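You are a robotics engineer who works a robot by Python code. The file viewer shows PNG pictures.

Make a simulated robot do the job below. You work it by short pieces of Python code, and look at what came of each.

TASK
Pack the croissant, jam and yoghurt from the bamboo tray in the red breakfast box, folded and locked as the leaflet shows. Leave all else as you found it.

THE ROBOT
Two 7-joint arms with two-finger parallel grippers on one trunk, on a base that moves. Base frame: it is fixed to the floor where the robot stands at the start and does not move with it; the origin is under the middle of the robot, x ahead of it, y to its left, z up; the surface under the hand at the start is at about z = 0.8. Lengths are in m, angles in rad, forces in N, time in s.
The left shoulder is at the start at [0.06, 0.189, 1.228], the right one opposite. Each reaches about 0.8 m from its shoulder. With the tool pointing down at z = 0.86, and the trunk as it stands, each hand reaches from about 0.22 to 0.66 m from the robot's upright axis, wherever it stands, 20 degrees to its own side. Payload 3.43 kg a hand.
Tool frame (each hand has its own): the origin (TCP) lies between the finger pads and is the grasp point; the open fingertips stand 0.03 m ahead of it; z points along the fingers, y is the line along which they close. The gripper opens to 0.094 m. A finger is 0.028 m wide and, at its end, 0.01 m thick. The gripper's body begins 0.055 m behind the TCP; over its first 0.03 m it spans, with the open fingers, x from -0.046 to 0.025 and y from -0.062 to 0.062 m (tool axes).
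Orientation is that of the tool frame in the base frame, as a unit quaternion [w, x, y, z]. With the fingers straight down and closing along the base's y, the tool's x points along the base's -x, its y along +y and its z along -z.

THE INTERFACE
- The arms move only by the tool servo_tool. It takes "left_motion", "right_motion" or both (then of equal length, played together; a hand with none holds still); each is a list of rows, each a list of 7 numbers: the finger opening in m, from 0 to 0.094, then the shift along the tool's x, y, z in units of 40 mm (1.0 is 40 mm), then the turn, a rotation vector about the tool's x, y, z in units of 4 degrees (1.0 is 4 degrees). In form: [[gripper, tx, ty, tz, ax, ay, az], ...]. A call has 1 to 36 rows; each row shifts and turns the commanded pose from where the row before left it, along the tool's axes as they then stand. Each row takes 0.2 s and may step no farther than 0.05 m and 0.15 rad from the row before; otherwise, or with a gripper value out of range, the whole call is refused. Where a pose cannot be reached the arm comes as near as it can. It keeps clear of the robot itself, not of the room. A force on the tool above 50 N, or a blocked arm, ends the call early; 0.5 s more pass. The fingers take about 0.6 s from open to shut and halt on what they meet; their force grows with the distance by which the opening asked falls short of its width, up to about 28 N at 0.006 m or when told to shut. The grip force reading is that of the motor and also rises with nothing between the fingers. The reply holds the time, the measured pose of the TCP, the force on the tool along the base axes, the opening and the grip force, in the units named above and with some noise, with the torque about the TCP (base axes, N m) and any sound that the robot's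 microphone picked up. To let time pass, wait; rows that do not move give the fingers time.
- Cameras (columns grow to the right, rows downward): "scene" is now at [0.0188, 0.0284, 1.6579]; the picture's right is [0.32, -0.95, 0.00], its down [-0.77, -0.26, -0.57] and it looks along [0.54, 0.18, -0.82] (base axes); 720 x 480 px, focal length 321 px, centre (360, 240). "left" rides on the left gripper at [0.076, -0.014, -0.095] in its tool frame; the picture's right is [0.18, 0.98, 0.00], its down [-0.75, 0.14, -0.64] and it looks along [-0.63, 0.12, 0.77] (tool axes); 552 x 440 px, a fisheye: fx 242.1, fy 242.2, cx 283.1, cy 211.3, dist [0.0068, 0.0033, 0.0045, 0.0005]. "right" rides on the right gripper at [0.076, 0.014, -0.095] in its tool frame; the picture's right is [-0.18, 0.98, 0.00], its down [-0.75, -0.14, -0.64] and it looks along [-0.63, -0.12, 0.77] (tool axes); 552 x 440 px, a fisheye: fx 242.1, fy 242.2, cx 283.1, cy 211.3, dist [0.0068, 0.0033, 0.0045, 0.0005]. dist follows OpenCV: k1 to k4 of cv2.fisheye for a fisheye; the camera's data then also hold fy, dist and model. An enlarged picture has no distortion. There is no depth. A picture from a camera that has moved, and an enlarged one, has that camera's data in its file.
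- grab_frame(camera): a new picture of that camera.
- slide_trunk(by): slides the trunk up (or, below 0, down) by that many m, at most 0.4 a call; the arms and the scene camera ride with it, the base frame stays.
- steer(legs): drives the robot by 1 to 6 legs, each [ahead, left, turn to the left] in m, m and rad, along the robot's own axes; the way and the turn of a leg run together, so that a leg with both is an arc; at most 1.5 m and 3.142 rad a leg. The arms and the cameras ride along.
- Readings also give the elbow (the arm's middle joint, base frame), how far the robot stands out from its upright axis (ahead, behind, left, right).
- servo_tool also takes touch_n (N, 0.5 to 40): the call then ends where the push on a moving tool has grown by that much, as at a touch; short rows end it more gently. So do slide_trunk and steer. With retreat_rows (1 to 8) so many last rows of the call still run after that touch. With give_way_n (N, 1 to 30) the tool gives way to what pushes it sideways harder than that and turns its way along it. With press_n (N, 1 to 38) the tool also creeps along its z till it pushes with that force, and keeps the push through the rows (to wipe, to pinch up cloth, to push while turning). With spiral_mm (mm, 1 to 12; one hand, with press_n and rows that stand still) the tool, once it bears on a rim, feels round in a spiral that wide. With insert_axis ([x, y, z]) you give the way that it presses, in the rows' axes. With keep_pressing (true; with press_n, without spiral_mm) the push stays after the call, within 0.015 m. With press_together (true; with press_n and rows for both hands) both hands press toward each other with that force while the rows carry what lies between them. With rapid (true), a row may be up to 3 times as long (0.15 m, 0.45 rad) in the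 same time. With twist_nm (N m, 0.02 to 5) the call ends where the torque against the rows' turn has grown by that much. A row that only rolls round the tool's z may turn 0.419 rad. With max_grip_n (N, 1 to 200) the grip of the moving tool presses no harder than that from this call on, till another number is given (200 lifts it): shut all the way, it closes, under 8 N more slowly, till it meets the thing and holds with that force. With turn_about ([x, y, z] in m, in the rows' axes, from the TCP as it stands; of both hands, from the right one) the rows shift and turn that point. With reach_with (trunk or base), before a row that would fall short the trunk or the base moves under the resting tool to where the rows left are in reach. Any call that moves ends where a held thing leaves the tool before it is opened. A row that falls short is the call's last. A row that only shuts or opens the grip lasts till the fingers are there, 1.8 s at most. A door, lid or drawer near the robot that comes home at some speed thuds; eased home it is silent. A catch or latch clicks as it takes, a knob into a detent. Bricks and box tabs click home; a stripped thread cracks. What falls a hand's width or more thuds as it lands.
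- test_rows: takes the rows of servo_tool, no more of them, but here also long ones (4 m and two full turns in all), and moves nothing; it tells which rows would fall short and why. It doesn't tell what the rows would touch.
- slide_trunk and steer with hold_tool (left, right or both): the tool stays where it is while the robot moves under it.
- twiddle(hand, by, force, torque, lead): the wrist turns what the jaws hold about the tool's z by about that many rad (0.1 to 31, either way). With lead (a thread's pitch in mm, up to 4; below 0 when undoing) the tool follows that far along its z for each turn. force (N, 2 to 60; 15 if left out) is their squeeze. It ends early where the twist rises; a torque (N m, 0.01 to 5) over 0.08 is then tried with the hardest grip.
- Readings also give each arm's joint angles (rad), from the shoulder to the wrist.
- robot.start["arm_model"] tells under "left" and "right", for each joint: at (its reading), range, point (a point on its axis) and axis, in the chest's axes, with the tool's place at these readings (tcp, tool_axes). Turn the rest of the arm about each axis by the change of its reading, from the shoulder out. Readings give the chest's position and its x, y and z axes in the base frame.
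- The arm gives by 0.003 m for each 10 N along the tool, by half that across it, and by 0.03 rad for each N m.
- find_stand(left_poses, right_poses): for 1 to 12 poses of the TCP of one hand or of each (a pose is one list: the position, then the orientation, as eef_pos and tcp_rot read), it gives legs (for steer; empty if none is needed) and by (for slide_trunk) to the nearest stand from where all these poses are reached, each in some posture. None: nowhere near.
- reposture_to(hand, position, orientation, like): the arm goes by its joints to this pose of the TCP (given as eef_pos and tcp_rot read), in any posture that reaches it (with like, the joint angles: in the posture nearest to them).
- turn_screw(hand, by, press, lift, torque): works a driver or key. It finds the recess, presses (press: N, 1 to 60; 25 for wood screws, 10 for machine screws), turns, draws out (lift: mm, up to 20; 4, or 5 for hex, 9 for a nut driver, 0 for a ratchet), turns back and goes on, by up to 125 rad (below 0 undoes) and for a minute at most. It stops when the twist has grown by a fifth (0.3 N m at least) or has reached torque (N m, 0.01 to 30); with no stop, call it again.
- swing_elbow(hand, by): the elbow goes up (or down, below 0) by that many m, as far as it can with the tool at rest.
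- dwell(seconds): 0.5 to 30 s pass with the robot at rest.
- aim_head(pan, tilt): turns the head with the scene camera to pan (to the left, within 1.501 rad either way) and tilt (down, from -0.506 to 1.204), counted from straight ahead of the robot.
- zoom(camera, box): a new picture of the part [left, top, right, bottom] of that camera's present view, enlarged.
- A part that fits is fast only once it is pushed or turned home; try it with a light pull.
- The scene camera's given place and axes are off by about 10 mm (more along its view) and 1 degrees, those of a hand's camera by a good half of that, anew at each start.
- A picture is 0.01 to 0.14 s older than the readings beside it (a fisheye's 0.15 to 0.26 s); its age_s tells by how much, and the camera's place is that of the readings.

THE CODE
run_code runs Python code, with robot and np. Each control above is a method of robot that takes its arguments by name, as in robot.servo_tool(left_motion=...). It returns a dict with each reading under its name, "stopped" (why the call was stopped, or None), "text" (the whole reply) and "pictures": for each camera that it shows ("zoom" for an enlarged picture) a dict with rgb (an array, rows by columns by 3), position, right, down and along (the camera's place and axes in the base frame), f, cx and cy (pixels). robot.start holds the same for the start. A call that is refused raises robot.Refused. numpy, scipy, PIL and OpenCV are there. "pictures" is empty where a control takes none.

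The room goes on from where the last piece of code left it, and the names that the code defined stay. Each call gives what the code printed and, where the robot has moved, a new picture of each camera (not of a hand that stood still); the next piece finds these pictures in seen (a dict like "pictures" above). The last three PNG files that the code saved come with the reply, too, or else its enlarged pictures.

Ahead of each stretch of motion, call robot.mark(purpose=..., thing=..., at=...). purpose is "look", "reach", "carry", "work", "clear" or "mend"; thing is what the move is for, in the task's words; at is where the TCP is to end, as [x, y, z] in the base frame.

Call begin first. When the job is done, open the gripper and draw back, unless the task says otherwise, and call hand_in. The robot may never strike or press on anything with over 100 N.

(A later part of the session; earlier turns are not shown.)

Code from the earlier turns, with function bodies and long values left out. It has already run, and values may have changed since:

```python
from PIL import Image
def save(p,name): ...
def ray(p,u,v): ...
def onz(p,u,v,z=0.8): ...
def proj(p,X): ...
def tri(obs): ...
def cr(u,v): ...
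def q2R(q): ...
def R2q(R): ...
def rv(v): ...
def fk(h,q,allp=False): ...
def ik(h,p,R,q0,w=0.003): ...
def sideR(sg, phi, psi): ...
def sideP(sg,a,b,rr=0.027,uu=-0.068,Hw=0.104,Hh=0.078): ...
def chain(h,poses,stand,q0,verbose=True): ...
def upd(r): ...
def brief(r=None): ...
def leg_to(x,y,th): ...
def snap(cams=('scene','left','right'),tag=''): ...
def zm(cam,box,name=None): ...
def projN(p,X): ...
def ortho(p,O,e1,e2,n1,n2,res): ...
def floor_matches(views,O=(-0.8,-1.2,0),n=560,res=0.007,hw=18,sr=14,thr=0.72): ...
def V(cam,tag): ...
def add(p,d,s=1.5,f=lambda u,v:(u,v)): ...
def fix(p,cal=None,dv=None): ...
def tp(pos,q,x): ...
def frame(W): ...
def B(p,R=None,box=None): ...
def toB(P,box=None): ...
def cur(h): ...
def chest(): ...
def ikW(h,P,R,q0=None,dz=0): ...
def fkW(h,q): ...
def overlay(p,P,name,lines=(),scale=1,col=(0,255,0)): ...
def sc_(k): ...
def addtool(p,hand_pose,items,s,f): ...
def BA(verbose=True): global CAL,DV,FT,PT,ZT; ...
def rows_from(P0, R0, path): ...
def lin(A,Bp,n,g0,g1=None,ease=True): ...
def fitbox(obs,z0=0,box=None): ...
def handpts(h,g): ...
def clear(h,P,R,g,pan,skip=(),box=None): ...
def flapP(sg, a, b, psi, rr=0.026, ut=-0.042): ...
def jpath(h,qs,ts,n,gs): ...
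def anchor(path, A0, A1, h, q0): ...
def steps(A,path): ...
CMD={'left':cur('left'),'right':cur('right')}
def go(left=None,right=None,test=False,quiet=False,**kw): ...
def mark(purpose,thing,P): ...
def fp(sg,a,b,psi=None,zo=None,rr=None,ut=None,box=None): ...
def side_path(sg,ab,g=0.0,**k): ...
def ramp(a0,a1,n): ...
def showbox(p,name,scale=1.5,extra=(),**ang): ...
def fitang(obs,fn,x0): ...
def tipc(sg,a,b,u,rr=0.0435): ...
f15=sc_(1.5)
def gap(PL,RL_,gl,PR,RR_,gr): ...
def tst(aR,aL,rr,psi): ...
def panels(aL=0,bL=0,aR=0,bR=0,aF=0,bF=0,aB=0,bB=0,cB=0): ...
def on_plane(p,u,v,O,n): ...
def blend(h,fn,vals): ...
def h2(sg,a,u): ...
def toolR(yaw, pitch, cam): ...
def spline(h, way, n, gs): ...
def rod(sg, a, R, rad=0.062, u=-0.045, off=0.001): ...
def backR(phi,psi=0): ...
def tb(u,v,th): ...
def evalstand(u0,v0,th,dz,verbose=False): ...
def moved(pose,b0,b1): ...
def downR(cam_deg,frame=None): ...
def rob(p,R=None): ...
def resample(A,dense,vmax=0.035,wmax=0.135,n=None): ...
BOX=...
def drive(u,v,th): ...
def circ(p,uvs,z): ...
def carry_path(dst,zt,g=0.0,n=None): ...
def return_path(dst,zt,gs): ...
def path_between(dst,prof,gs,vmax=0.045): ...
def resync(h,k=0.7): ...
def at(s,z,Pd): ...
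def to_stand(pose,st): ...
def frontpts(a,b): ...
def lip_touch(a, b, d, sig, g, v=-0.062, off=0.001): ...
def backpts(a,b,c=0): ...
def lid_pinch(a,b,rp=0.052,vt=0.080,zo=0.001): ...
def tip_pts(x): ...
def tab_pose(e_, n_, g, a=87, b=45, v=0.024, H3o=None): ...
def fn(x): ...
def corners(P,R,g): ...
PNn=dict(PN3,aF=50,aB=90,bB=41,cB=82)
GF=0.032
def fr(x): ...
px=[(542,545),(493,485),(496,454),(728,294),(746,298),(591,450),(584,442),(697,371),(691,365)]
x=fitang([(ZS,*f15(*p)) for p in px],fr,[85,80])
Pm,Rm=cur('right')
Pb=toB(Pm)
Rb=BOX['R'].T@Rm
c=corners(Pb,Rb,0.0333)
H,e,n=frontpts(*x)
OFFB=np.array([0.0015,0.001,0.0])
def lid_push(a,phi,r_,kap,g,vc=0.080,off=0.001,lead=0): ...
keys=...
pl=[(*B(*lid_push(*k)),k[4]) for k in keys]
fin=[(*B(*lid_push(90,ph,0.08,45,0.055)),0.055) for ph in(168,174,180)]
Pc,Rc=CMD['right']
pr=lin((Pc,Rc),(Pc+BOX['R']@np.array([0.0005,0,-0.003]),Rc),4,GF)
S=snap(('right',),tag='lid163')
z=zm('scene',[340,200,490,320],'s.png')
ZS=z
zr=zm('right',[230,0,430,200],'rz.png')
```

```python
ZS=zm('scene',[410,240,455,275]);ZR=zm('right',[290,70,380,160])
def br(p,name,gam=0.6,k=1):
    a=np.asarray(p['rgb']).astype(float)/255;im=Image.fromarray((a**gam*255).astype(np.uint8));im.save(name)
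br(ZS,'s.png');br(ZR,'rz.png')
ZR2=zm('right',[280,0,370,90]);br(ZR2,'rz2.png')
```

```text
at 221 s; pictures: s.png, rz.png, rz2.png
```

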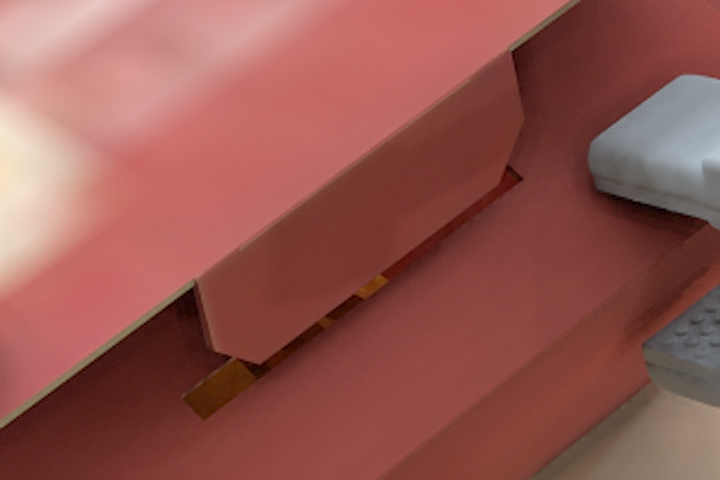

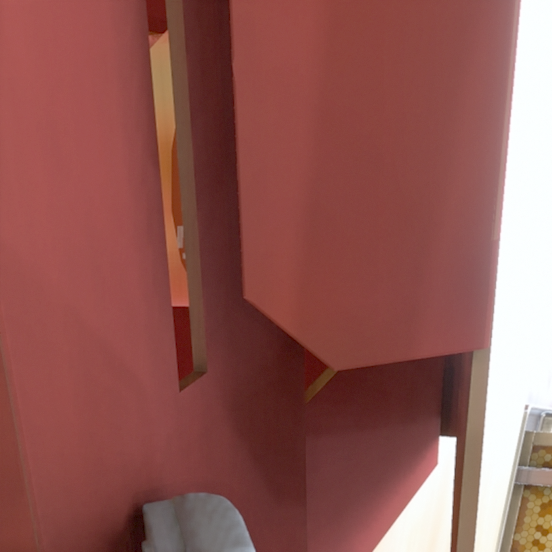

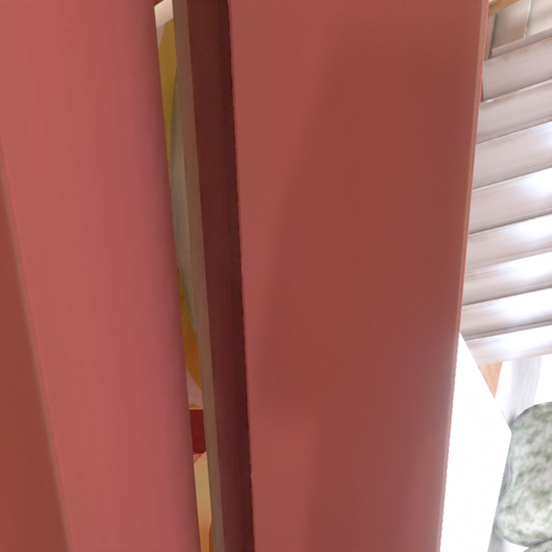

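```python
def T2(a,b):
    out=tri([(fix(ZS),*a),(fix(ZR),*b)]) if True else None
    return out
try:
    for nm,a,b in[('slot front R',(523,179),(180,391)),('slot rear R',(508,165),(207,371)),('tab tip R',(500,183),(245,298)),('tab chamfer R',(524,120),(337,370)),('tab root R',(511,50),(488,348))]:
        o=T2(a,b);print(nm,o if not isinstance(o,np.ndarray) else toB(o).round(4), toB(o[0]).round(4) if isinstance(o,tuple) else '')
except Exception as e: print('err',e)
```

```text
slot front R (array([0.5239, 0.7874, 0.8828]), [0.0006, 0.0006]) [-0.051  -0.0398  0.0826]
slot rear R (array([0.5267, 0.7894, 0.8847]), [0.0006, 0.0006]) [-0.0478 -0.0386  0.0845]
tab tip R (array([0.5198, 0.7973, 0.892 ]), [0.0004, 0.0004]) [-0.0522 -0.0291  0.0917]
tab chamfer R (array([0.526 , 0.7903, 0.9001]), [0.0006, 0.0006]) [-0.0482 -0.0376  0.0999]
tab root R (array([0.533 , 0.7921, 0.9134]), [0.0005, 0.0005]) [-0.041  -0.0377  0.1132]
at 221 s; pictures: none, as the robot has not moved
```

```python
Pc,Rc=CMD['right']
pr=lin((Pc,Rc),(Pc+BOX['R']@np.array([-0.0045,0,-0.001]),Rc),3,GF)
pl=[(*B(*lid_push(90,ph,0.08,45,0.055)),0.055) for ph in(163.7,164.6,165.5)]
mark('work','lid of the red breakfast box',pl[-1][0])
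r=go(left=pl,right=pr)
ZS=zm('scene',[410,240,455,275]);ZR=zm('right',[290,70,380,160])
br(ZS,'s.png');br(ZR,'rz.png')
```

```text
t 221.8 stopped None base [0.1523, 1.1856, -0.398] chest [0.1542, 1.1799, 1.1101]
left [0.5232 0.9554 0.9   ] [ 0.393  0.9    0.177 -0.064] F [-0.5, -0.1, 1.8] M [-0.06, -0.06, 0.01] w 0.0552 g 0.7 q [-0.365, 0.237, 1.007, 1.539, -1.115, -0.604, -0.77]
right [0.4841 0.7529 0.8842] [0.282 0.534 0.706 0.371] F [-0.8, 0.8, 5.5] M [0.1, -0.18, 0.07] w 0.0333 g 2.3 q [0.579, 0.607, 0.627, 1.735, -1.374, -0.925, 1.775]
left err mm [ 0.5  0.5 -2.3] deg [-0.14  0.2   0.31]
right err mm [-1.2 -0.5  2.5] deg [ 0.04 -0.54 -0.08]
MSG ["left joints allow a turn about the tool's z of: [2.618, -4.014]", "right joints allow a turn about the tool's z of: [1.222, -5.236]"]
at 222 s; pictures: scene, right, left, s.png, rz.png
```

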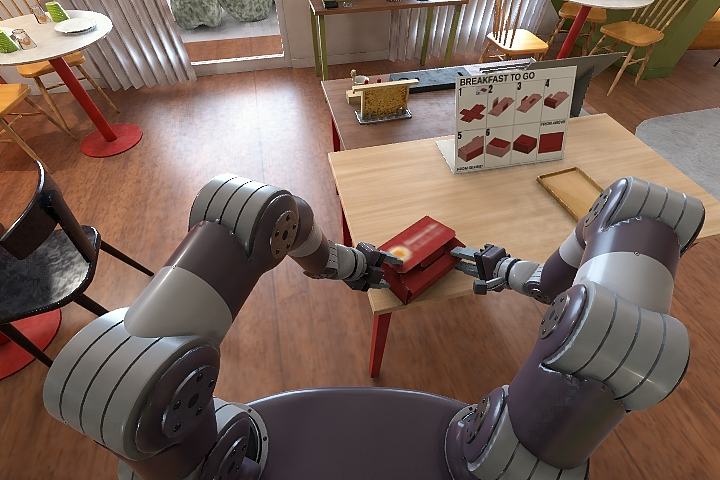

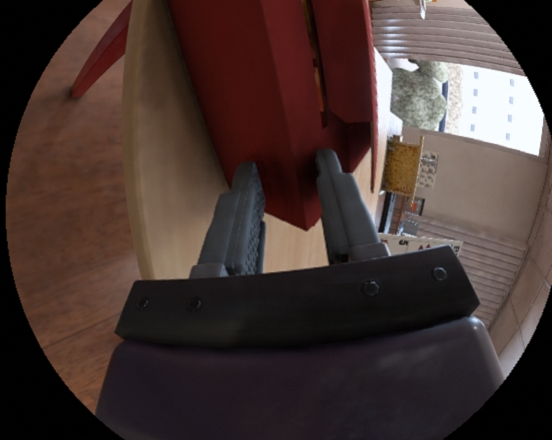

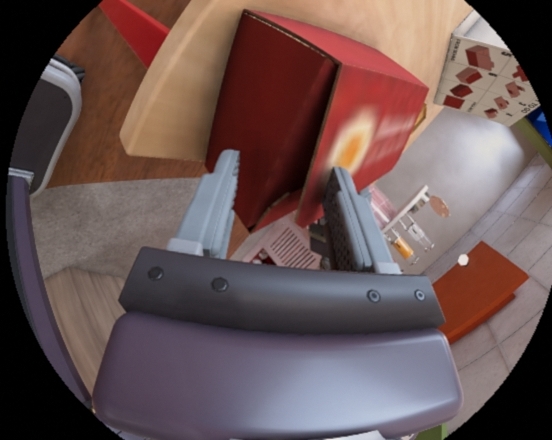

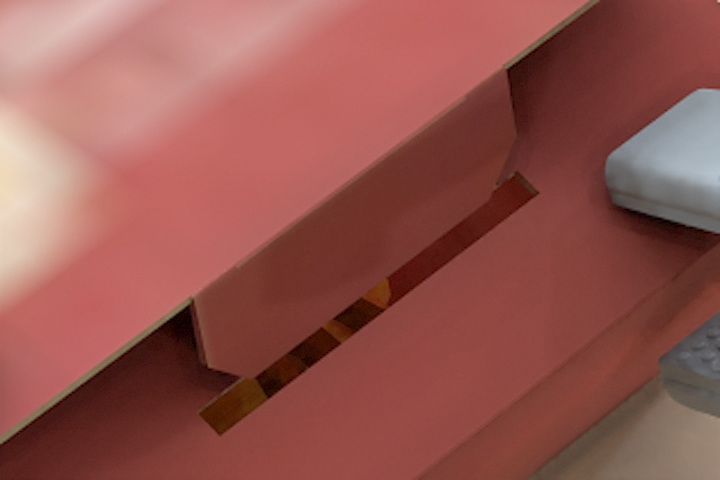

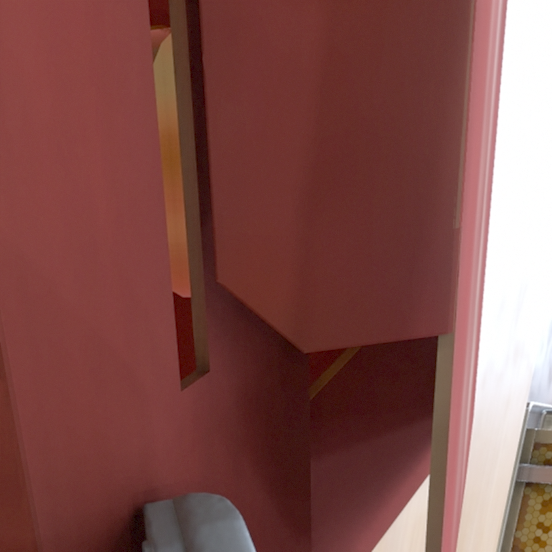

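```python
for nm,a,b in[('slot front R',(539,193),(182,390)),('slot rear R',(519,171),(210,370)),('tab tip R',(495,188),(218,281)),('tab chamfer R',(516,136),(306,352)),('tab root R',(505,68),(452,333))]:
    o=T2(a,b);print(nm,toB(o[0]).round(4),o[1])
```

```text
slot front R [-0.0548 -0.0405  0.0817] [0.0006, 0.0006]
slot rear R [-0.0495 -0.0404  0.0827] [0.0005, 0.0005]
tab tip R [-0.0505 -0.0309  0.0855] [0.0005, 0.0005]
tab chamfer R [-0.0476 -0.0385  0.0935] [0.0007, 0.0007]
tab root R [-0.041  -0.0385  0.1073] [0.0007, 0.0007]
at 222 s; pictures: none, as the robot has not moved
```

```python
Pc,Rc=CMD['right']
pr=[(Pc+BOX['R']@np.array([du,0,0.0]),Rc,GF) for du in(0.002,0.0035,0.004,0.0047,0.0054)]
pl=[(*B(*lid_push(90,ph,0.08,45,0.055)),0.055) for ph in(165.6,166.2,167.8,169.6,171.2)]
mark('work','lid of the red breakfast box',pl[-1][0])
r=go(left=pl,right=pr)
ZS=zm('scene',[410,240,455,275]);ZR=zm('right',[290,70,380,160])
br(ZS,'s.png');br(ZR,'rz.png')
```

```text
t 223.4 stopped None base [0.1523, 1.1856, -0.398] chest [0.1543, 1.1801, 1.1101]
left [0.5216 0.9545 0.8955] [ 0.393  0.906  0.158 -0.016] F [4.1, 0.4, 8.3] M [-0.31, -0.01, 0.19] w 0.0559 g 2.5 q [-0.408, 0.171, 1.112, 1.501, -0.948, -0.552, -0.955]
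right [0.4903 0.7551 0.8816] [0.281 0.535 0.705 0.37 ] F [-0.7, -1.1, 3.3] M [0.08, -0.15, 0.0] w 0.033 g 1.6 q [0.562, 0.613, 0.627, 1.728, -1.356, -0.92, 1.775]
left err mm [0.7 0.1 1. ] deg [-0.62 -0.17  0.35]
right err mm [-0.2  0.2 -0.1] deg [ 0.09 -0.39 -0.21]
MSG ["left joints allow a turn about the tool's z of: [2.443, -4.189]", "right joints allow a turn about the tool's z of: [1.222, -5.236]"]
at 223 s; pictures: scene, right, left, s.png, rz.png
```

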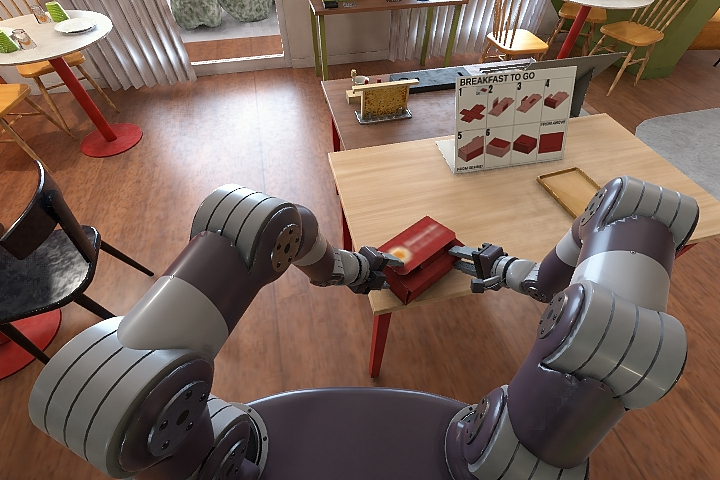

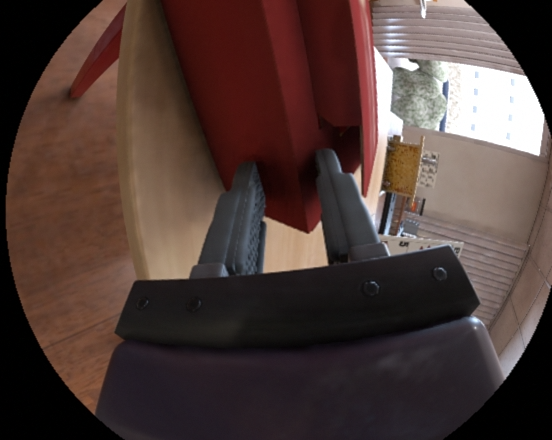

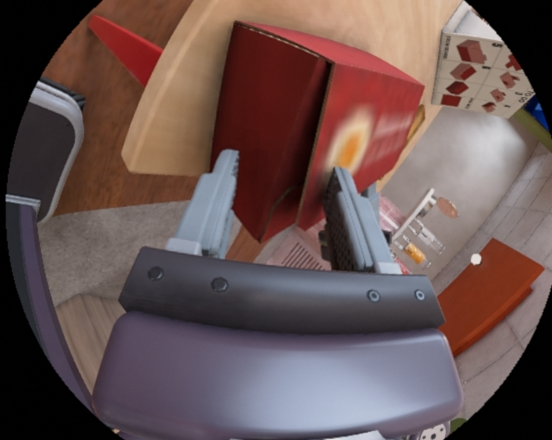

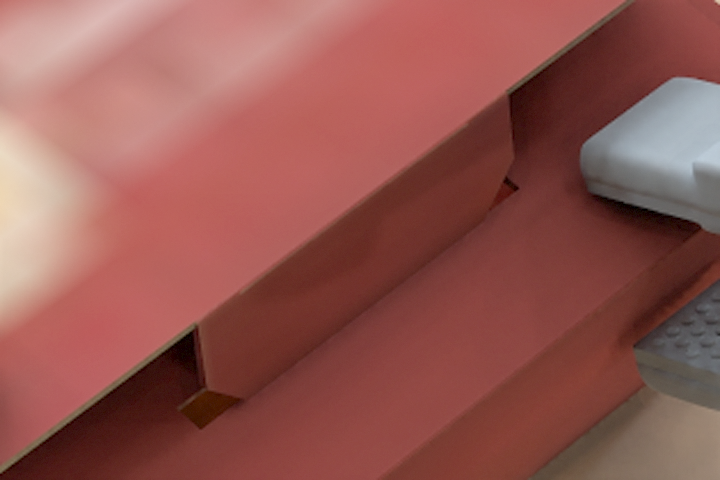

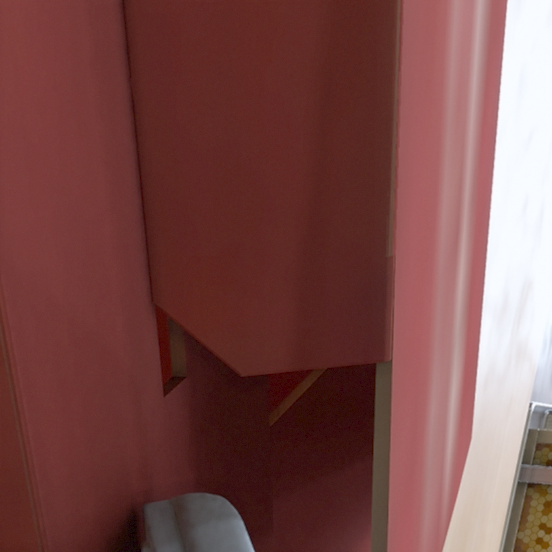

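```python
for nm,a,b in[('slot front R',(520,190),(165,397)),('tab tip R',(484,217),(155,302)),('tab chamfer R',(514,158),(243,376)),('tab root R',(509,93),(391,361))]:
    o=T2(a,b);print(nm,toB(o[0]).round(4),o[1])
print(toB(cur('right')[0]),toB(CMD['right'][0]),toB(cur('left')[0]),toB(CMD['left'][0]))
z=zm('left',[200,140,360,260]);br(z,'lz.png')
z=zm('scene',[425,250,450,270]);br(z,'s.png')
```

```text
slot front R [-0.0513 -0.0402  0.0794] [0.001, 0.001]
tab tip R [-0.0513 -0.0299  0.0794] [0.0006, 0.0006]
tab chamfer R [-0.0487 -0.0385  0.088 ] [0.0009, 0.0009]
tab root R [-0.0435 -0.0383  0.1026] [0.0009, 0.0009]
[-0.0921 -0.0617  0.0813] [-0.092  -0.062   0.0815] [-0.0076  0.1216  0.0952] [-0.0083  0.1217  0.0943]
at 223 s; pictures: lz.png, s.png
```

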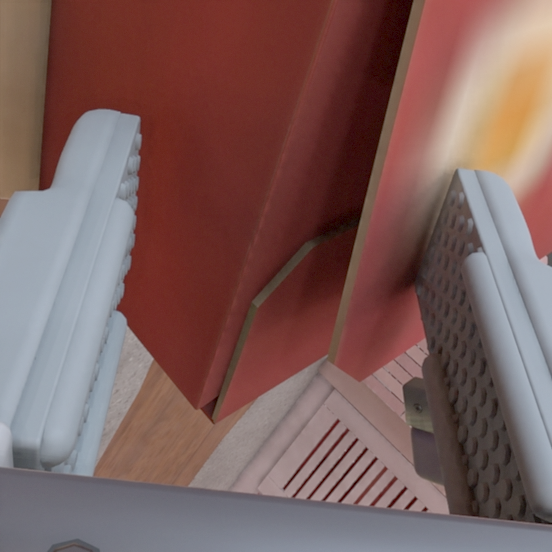

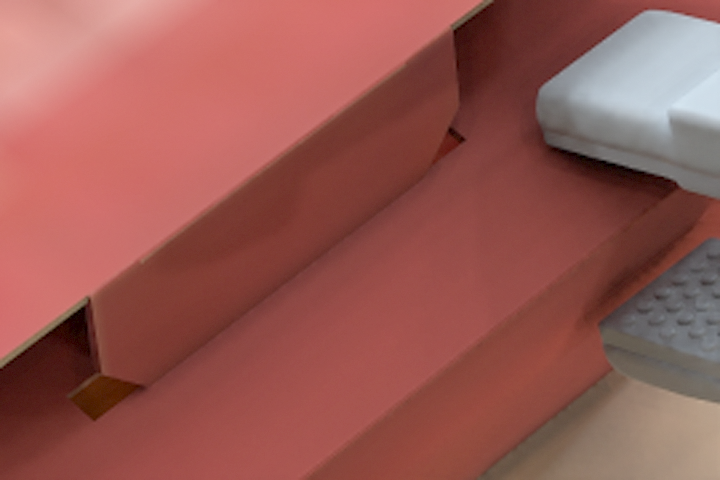

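```python
Pc,Rc=CMD['right']
pr=[(Pc+BOX['R']@np.array([du,0,0.0]),Rc,GF) for du in(0.0,-0.001,-0.002)]
pl=[]
for ph,du in((170.0,0.0008),(169.2,0.0015),(169.2,0.0015)):
    P,R=lid_push(90,ph,0.08,45,0.055);pl.append((*B(P+[du,0,0],R),0.055))
mark('mend','tab of the red breakfast box',pl[-1][0])
r=go(left=pl,right=pr)
ZS=zm('scene',[410,240,455,275]);ZR=zm('right',[290,70,380,160])
br(ZS,'s.png');br(ZR,'rz.png')
```

```text
t 224.3 stopped None base [0.1523, 1.1856, -0.398] chest [0.1543, 1.1798, 1.11]
left [0.5223 0.9542 0.8963] [ 0.392  0.905  0.163 -0.032] F [-1.1, -0.6, 4.3] M [-0.16, -0.08, -0.02] w 0.0555 g 1.1 q [-0.393, 0.201, 1.072, 1.513, -1.012, -0.569, -0.888]
right [0.488  0.755  0.8824] [0.281 0.535 0.706 0.37 ] F [-0.6, 0.5, 2.8] M [0.04, -0.13, -0.02] w 0.033 g 1.3 q [0.565, 0.611, 0.627, 1.73, -1.36, -0.92, 1.777]
left err mm [-0.6 -0.7 -1. ] deg [-0.29 -0.19  0.19]
right err mm [-0.6  0.7  0.7] deg [ 0.05 -0.35 -0.15]
MSG ["left joints allow a turn about the tool's z of: [2.618, -4.189]", "right joints allow a turn about the tool's z of: [1.222, -5.236]"]
at 224 s; pictures: scene, s.png, rz.png
```

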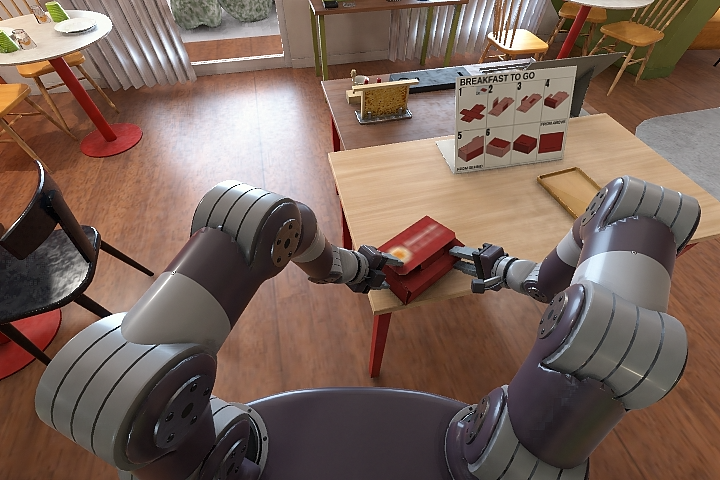

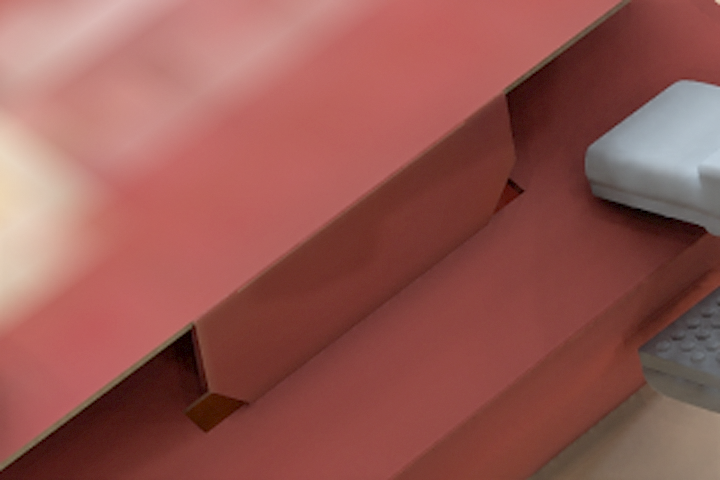

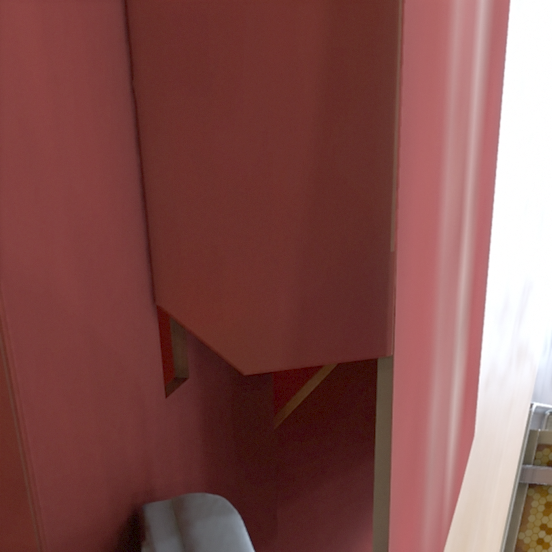

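```python
Pc,Rc=CMD['right']
pr=[(Pc+BOX['R']@np.array([du,0,0.0]),Rc,GF) for du in(0.0,-0.0007,-0.0012)]
pl=[]
for ph,du in((167.5,0.0015),(166.0,0.0015),(166.0,0.0015)):
    P,R=lid_push(90,ph,0.08,45,0.055);pl.append((*B(P+[du,0,0],R),0.055))
mark('mend','tab of the red breakfast box',pl[-1][0])
r=go(left=pl,right=pr)
ZS=zm('scene',[410,240,455,275]);ZR=zm('right',[290,70,380,160])
br(ZS,'s.png');br(ZR,'rz.png')
```

```text
t 225.0 stopped None base [0.1523, 1.1856, -0.398] chest [0.1545, 1.1798, 1.11]
left [0.5251 0.9548 0.8988] [ 0.393  0.901  0.173 -0.059] F [0.7, 0.4, 1.3] M [-0.06, -0.04, -0.02] w 0.055 g 0.5 q [-0.367, 0.234, 1.014, 1.536, -1.103, -0.6, -0.789]
right [0.4865 0.7538 0.8836] [0.281 0.535 0.706 0.37 ] F [0.2, 0.0, 3.6] M [-0.01, -0.11, 0.01] w 0.033 g 1.9 q [0.572, 0.609, 0.628, 1.733, -1.365, -0.923, 1.773]
left err mm [ 1.1 -0.4 -2.8] deg [-0.16 -0.02  0.1 ]
right err mm [-0.9 -0.2  1.9] deg [ 0.05 -0.35 -0.15]
MSG ["left joints allow a turn about the tool's z of: [2.618, -4.014]", "right joints allow a turn about the tool's z of: [1.222, -5.236]"]
at 225 s; pictures: scene, left, s.png, rz.png
```

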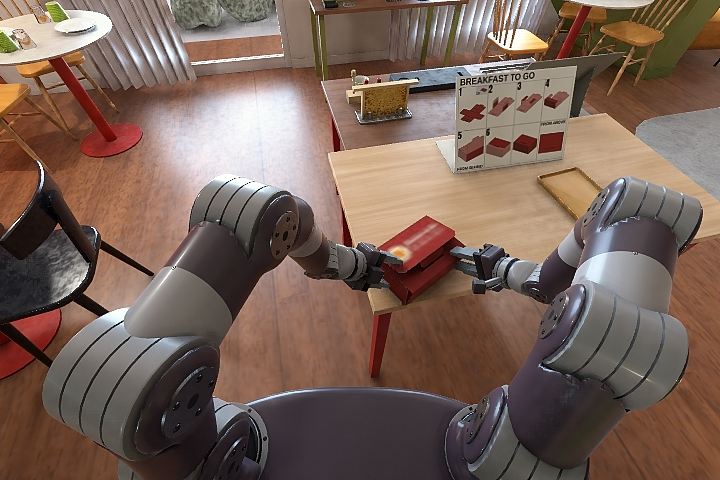

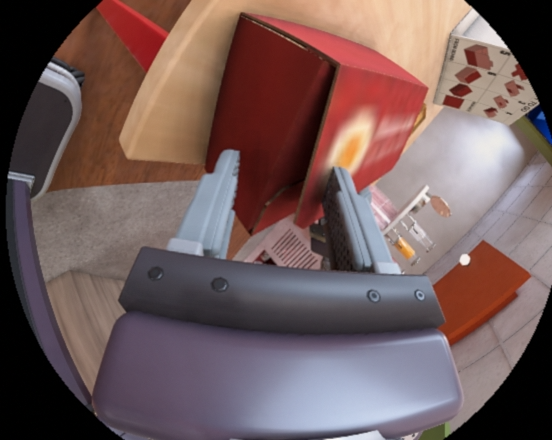

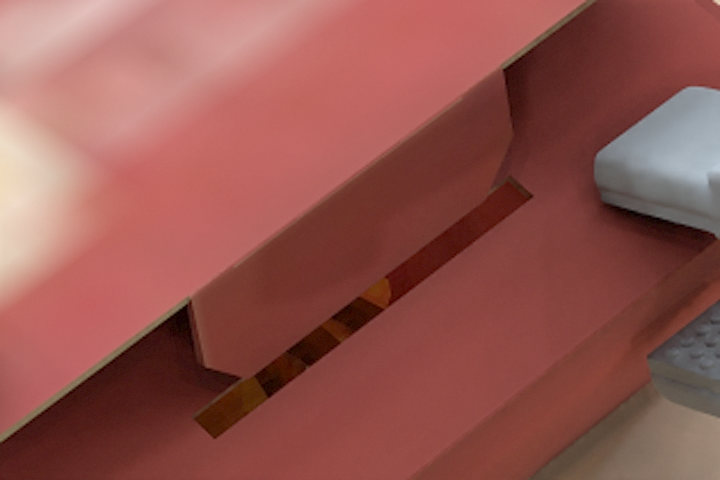

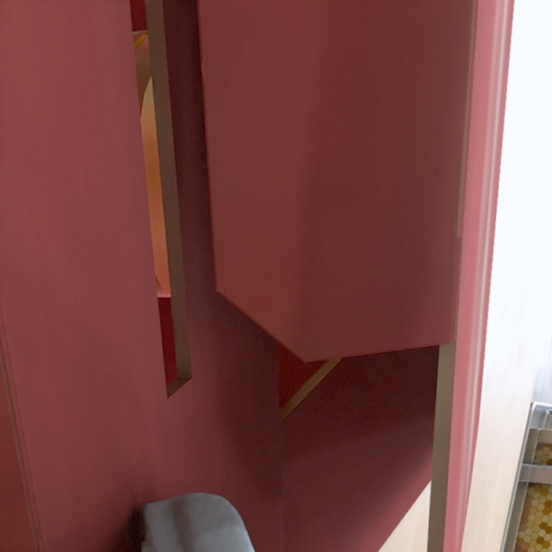

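```python
for nm,a,b in[('slot front R',(534,196),(167,397)),('slot rear R',(511,175),(191,378)),('tab tip R',(490,192),(217,290)),('tab chamfer R',(513,138),(305,361)),('tab root R',(502,69),(454,341))]:
    o=T2(a,b);print(nm,toB(o[0]).round(4),o[1])
print(toB(cur('right')[0]),toB(CMD['right'][0]),toB(cur('left')[0]),toB(CMD['left'][0]))
```

```text
slot front R [-0.0535 -0.0412  0.0782] [0.0003, 0.0003]
slot rear R [-0.0477 -0.0414  0.0783] [0.0003, 0.0003]
tab tip R [-0.0499 -0.031   0.0837] [0.0003, 0.0003]
tab chamfer R [-0.047  -0.0387  0.092 ] [0.0006, 0.0006]
tab root R [-0.0403 -0.0386  0.106 ] [0.0006, 0.0006]
[-0.0961 -0.0619  0.0833] [-0.0952 -0.062   0.0815] [-0.0042  0.1209  0.0985] [-0.0052  0.1217  0.1013]
at 225 s; pictures: none, as the robot has not moved
```

```python
pl=[]
for ph,du in((167.5,0.0012),(169.2,0.001),(171.0,0.001),(172.8,0.001),(174,0.001)):
    P,R=lid_push(90,ph,0.08,45,0.055);pl.append((*B(P+[du,0,0],R),0.055))
mark('work','lid of the red breakfast box',pl[-1][0])
r=go(left=pl,touch_n=5)
ZS=zm('scene',[410,240,455,275]);ZR=zm('right',[290,70,380,160])
br(ZS,'s.png');br(ZR,'rz.png')
```

```text
t 226.6 stopped None base [0.1523, 1.1856, -0.398] chest [0.1545, 1.1799, 1.11]
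left [0.5226 0.9541 0.8884] [0.388 0.91  0.149 0.005] F [0.6, 1.0, 2.9] M [-0.1, -0.06, 0.0] w 0.055 g 1.2 q [-0.429, 0.161, 1.154, 1.468, -0.876, -0.524, -1.035]
right [0.4868 0.7538 0.8834] [0.281 0.535 0.706 0.37 ] F [0.4, 0.6, 4.3] M [0.05, -0.11, 0.01] w 0.033 g 1.9 q [0.571, 0.609, 0.627, 1.733, -1.365, -0.922, 1.775]
left err mm [ 1.3 -0.4 -2.3] deg [-0.34  0.02  0.26]
MSG ["left joints allow a turn about the tool's z of: [2.443, -4.189]"]
at 227 s; pictures: scene, left, s.png, rz.png
```

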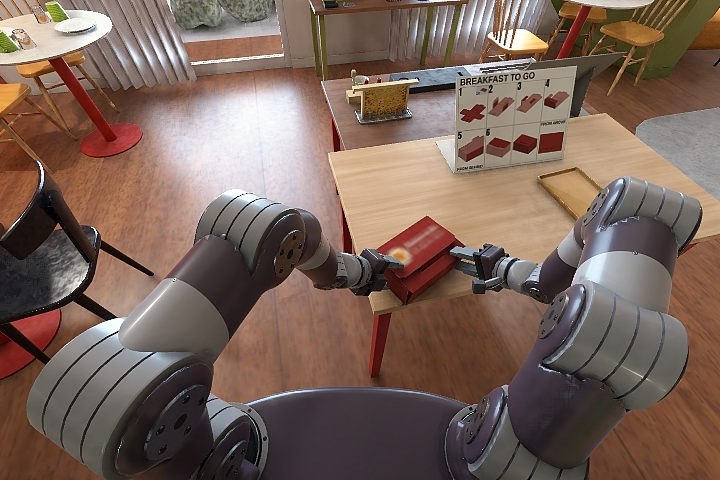

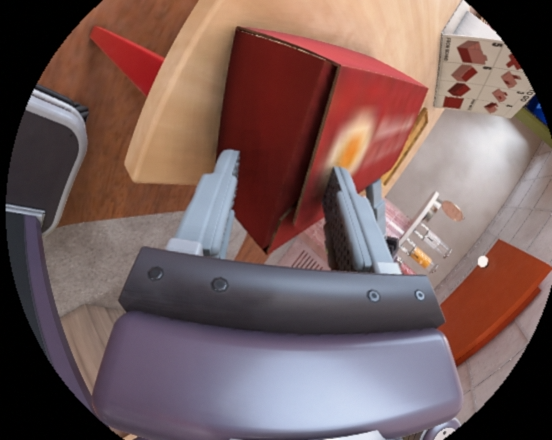

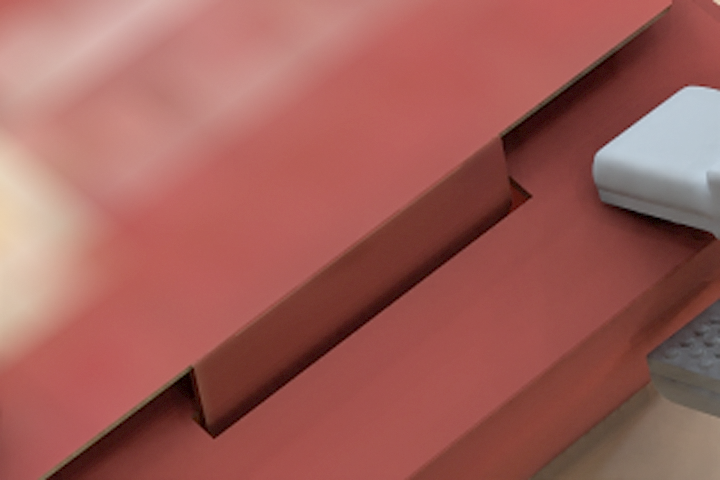

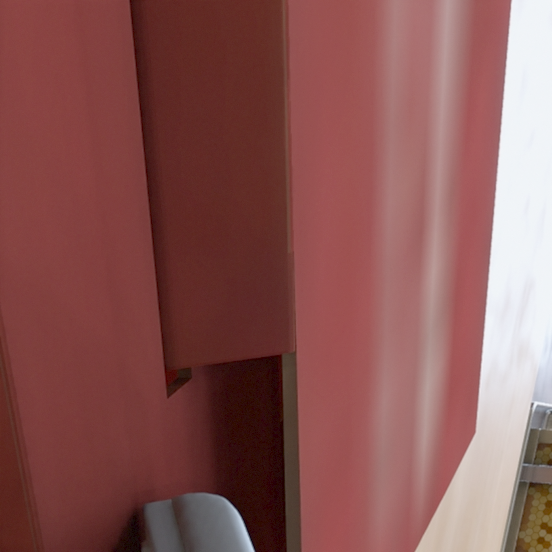

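```python
Pc,Rc=CMD['right']
phs=(175.3,176.8,178.3,179.8,181.0,182.2,183.2,184.0)
pl=[]
for ph in phs:
    P,R=lid_push(90,ph,0.08,45,0.055);R=lid_push(90,min(ph,180),0.08,45,0.055)[1]
    Pq,Rq=lid_push(90,ph,0.08,45,0.055);C=Pq+Rq@[0,.0275,.03];P=C-R@[0,.0275,.03]
    pl.append((*B(P+[0.0005,0,0],R),0.055))
pr=[(Pc+BOX['R']@np.array([du,0,0.0]),Rc,GF) for du in(0.001,0.002,0.003,0.004,0.0047,0.005,0.005,0.005)]
mark('work','lid of the red breakfast box',pl[-1][0])
r=go(left=pl,right=pr,touch_n=12)
ZS=zm('scene',[370,205,490,305],'s.png');ZR=zm('right',[260,60,420,220]);br(ZR,'rz.png')
z=zm('left',[200,10,400,260]);br(z,'lz.png')
```

```text
t 228.9 stopped stopped in row 8 (left hand): the force on the tool changed by as much as was asked; the commanded pose now lies on the row's line, as far along as the tool got base [0.1523, 1.1856, -0.398] chest [0.1542, 1.1799, 1.1099]
left [0.5192 0.9544 0.8842] [0.386 0.912 0.129 0.053] F [-0.2, -0.6, 4.0] M [-0.13, -0.03, 0.02] w 0.0555 g 1.7 q [-0.475, 0.093, 1.278, 1.403, -0.679, -0.483, -1.244]
right [0.4908 0.7548 0.8828] [0.279 0.535 0.706 0.37 ] F [-1.3, 0.8, 2.3] M [0.03, -0.08, 0.05] w 0.033 g 1.4 q [0.56, 0.611, 0.625, 1.73, -1.36, -0.918, 1.78]
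left err mm [-1.   0.2  7.5] deg [-0.87 -0.07  0.21]
right err mm [-1.4 -0.6  1.1] deg [ 0.17 -0.19 -0.07]
MSG ["left joints allow a turn about the tool's z of: [2.094, -4.363]", "right joints allow a turn about the tool's z of: [1.222, -5.236]", 'heard: click, click', "stopped in row 8 (left hand): the force on the tool changed by as much as was asked; the commanded pose now lies on the row's line, as far along as the tool got"]
at 229 s; pictures: scene, right, left, s.png, rz.png, lz.png
```

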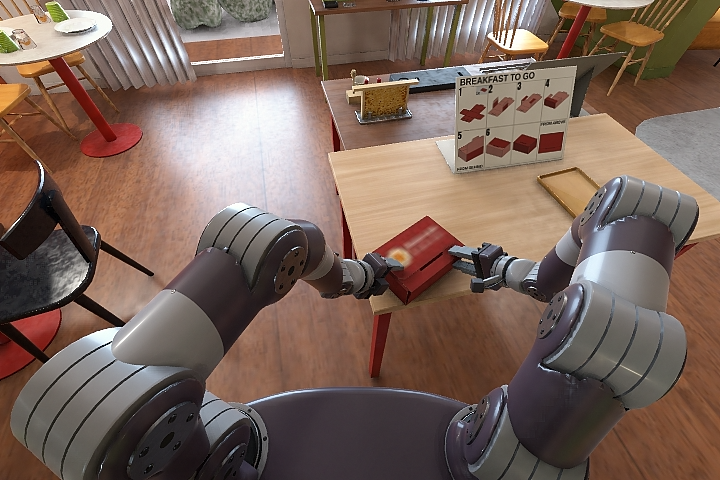

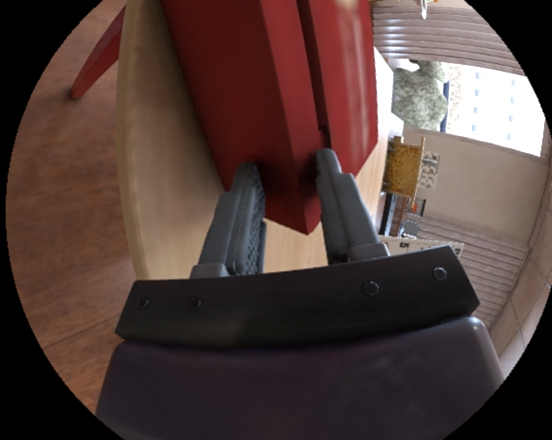

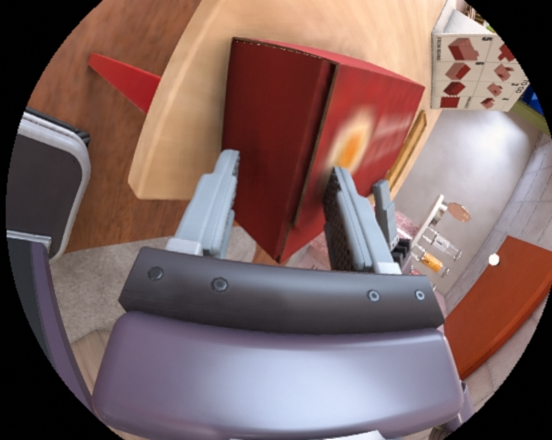

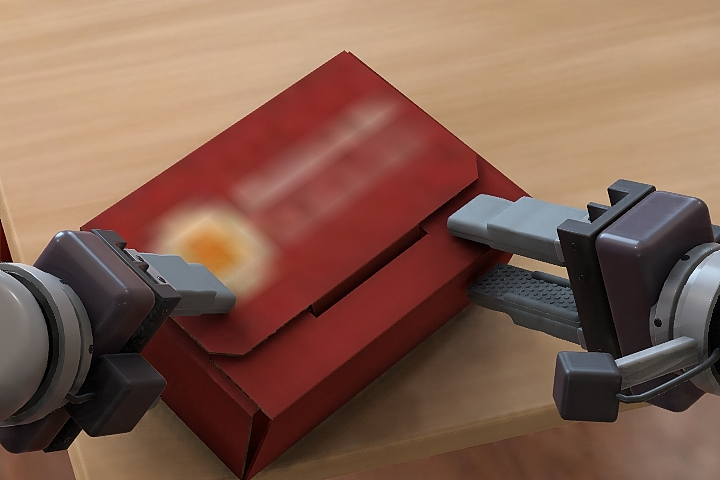

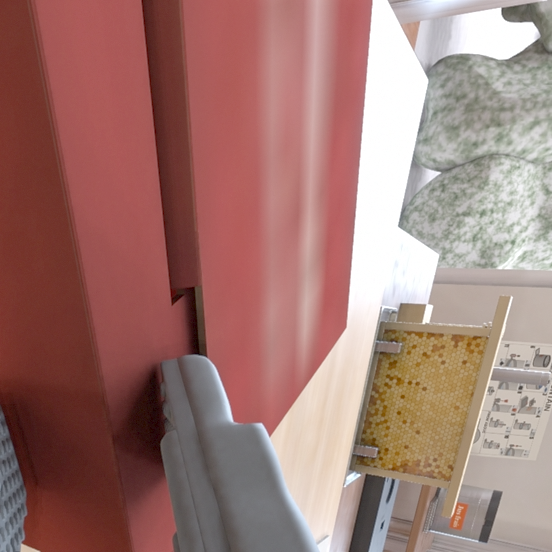

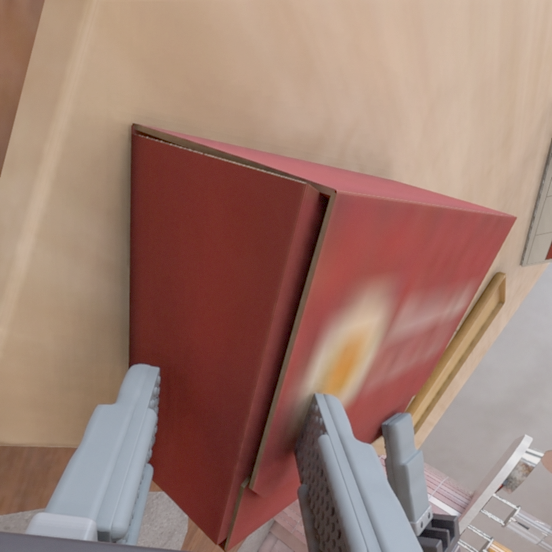

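```python
Pl,Rl=CMD['left'];Pc,Rc=CMD['right']
print(toB(Pl),toB(Pc))
pl=[(Pl+[0,0,-dz],Rl,0.055) for dz in(0.001,0.002,0.003,0.0035,0.0035,0.0035)]
mark('work','lid of the red breakfast box',pl[-1][0])
r=go(left=pl)
ZR=zm('right',[260,60,420,220]);br(ZR,'rz.png')
r=upd(robot.dwell(seconds=3.0));print(r['text'][-200:]);print(r['left_contact_force'],r['right_contact_force'])
```

```text
[-0.01    0.1221  0.0839] [-0.0917 -0.0622  0.0825]
t 230.1 stopped None base [0.1523, 1.1856, -0.398] chest [0.1547, 1.1797, 1.1098]
left [0.5191 0.9545 0.8838] [0.384 0.913 0.129 0.054] F [-0.7, 0.1, 10.0] M [-0.43, -0.07, -0.01] w 0.0559 g 3.8 q [-0.476, 0.094, 1.278, 1.4, -0.674, -0.478, -1.248]
right [0.4909 0.7547 0.8828] [0.28  0.535 0.706 0.37 ] F [0.8, 0.4, 3.2] M [0.05, -0.09, 0.01] w 0.033 g 1.4 q [0.559, 0.613, 0.625, 1.728, -1.358, -0.916, 1.78]
left err mm [-0.1  0.1  3.1] deg [ 0.27 -0.07  0.04]
MSG ["left joints allow a turn about the tool's z of: [2.094, -4.538]"]
ds out: [0.515, 0.265, 0.277, 0.428]
chest position: [0.1548, 1.1797, 1.1098]
chest axes: [[0.9209, -0.3899, -0.0004], [0.3899, 0.9209, 0.0006], [0.0001, -0.0007, 1.0]]
head pan, tilt: [-0.002, 0.899]
[0.1, 0.7, 10.3] [0.8, 0.4, 2.4]
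at 233 s; pictures: scene, rz.png
```

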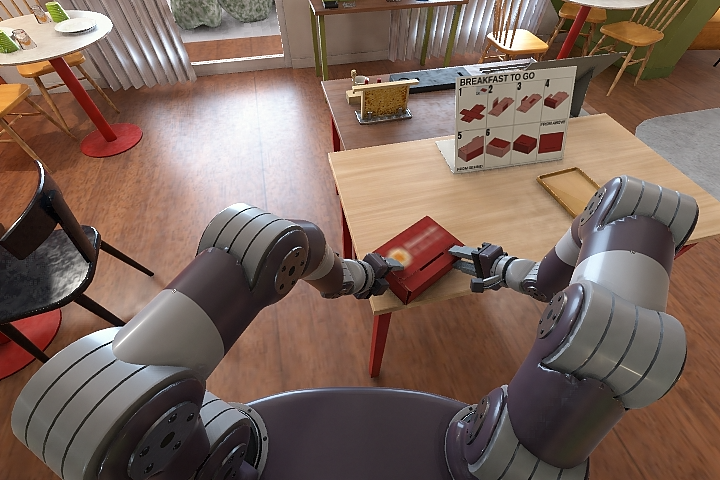

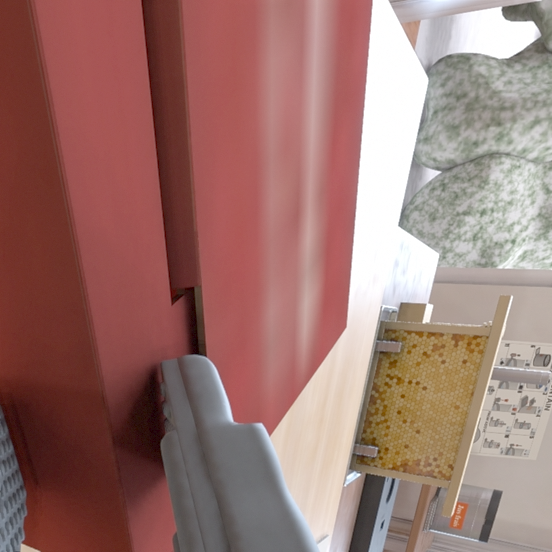

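```python
ZS=zm('scene',[410,240,455,275]);ZR=zm('right',[290,70,380,160]);br(ZS,'s.png');br(ZR,'rz.png')
z=zm('left',[240,150,340,270]);br(z,'lz.png');ZL=z
Pm,Rm=cur('left');print('left pad corner',toB(Pm+Rm@[0,.028,.03]))
Pm,Rm=cur('right');print('right corners',[c.round(4) for c in corners(toB(Pm),BOX['R'].T@Rm,0.033)])
```

```text
left pad corner [-0.0099  0.0812  0.0824]
right corners [array([-0.0576, -0.0624,  0.079 ]), array([-0.0516, -0.0625,  0.0877]), array([-0.0764, -0.0624,  0.0519])]
at 233 s; pictures: s.png, rz.png, lz.png
```

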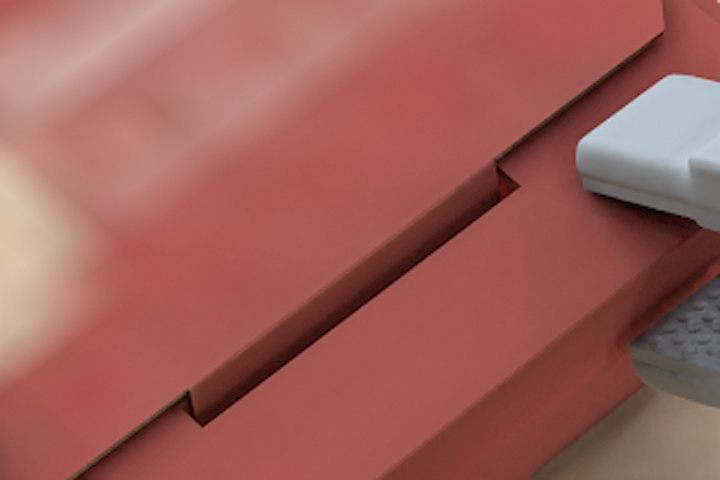

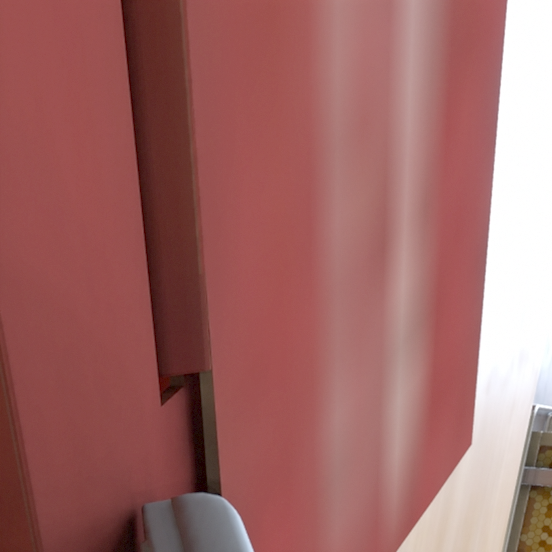

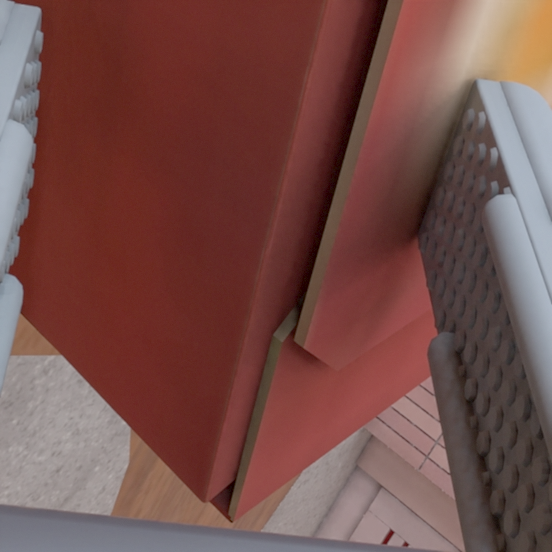

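```python
for nm,a,b in[('slot front R',(521,186),(161,404)),('tab root R (lid top)',(495,158),(212,371))]:
    o=T2(a,b);print(nm,toB(o[0]).round(4),o[1])
```

```text
slot front R [-0.0512 -0.0394  0.0797] [0.0001, 0.0001]
tab root R (lid top) [-0.0451 -0.0379  0.0832] [0.0001, 0.0001]
at 233 s; pictures: none, as the robot has not moved
```

```python
Pl,Rl=CMD['left'];Pc,Rc=CMD['right']
dR=BOX['R']@np.array([-0.75,0,0.66])
pr=[(Pc+dR*s,Rc,GF) for s in(0.003,0.008,0.018,0.032,0.046,0.056,0.06)]
pl=[(Pl+[0,0,dz],Rl,0.055) for dz in(0,0,0.001,0.003,0.006,0.010,0.013)]
mark('clear','red breakfast box',pr[-1][0])
r=go(left=pl,right=pr)
ZS=zm('scene',[370,205,490,315],'s.png');ZR=zm('right',[230,20,430,220]);br(ZR,'rz.png')
z=zm('left',[170,10,400,280]);br(z,'lz.png')
```

```text
t 235.0 stopped None base [0.1523, 1.1856, -0.398] chest [0.1545, 1.1805, 1.1109]
left [0.5211 0.9542 0.8914] [0.378 0.915 0.126 0.052] F [0.1, 0.5, -0.2] M [0.05, -0.02, 0.01] w 0.055 g 0.0 q [-0.476, 0.075, 1.244, 1.436, -0.714, -0.454, -1.215]
right [0.4469 0.74   0.9229] [0.279 0.536 0.706 0.368] F [0.7, -0.3, -0.9] M [-0.02, 0.0, 0.04] w 0.0323 g 0.1 q [0.693, 0.483, 0.585, 1.855, -1.52, -0.934, 1.836]
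left err mm [ 1.9 -0.2 -2.3] deg [ 0.97  0.11 -0.35]
right err mm [-0.6 -2.5  0.5] deg [-0.13  0.17 -0.14]
MSG ["left joints allow a turn about the tool's z of: [2.094, -4.363]", "right joints allow a turn about the tool's z of: [1.222, -5.236]"]
at 235 s; pictures: scene, right, left, s.png, rz.png, lz.png
```

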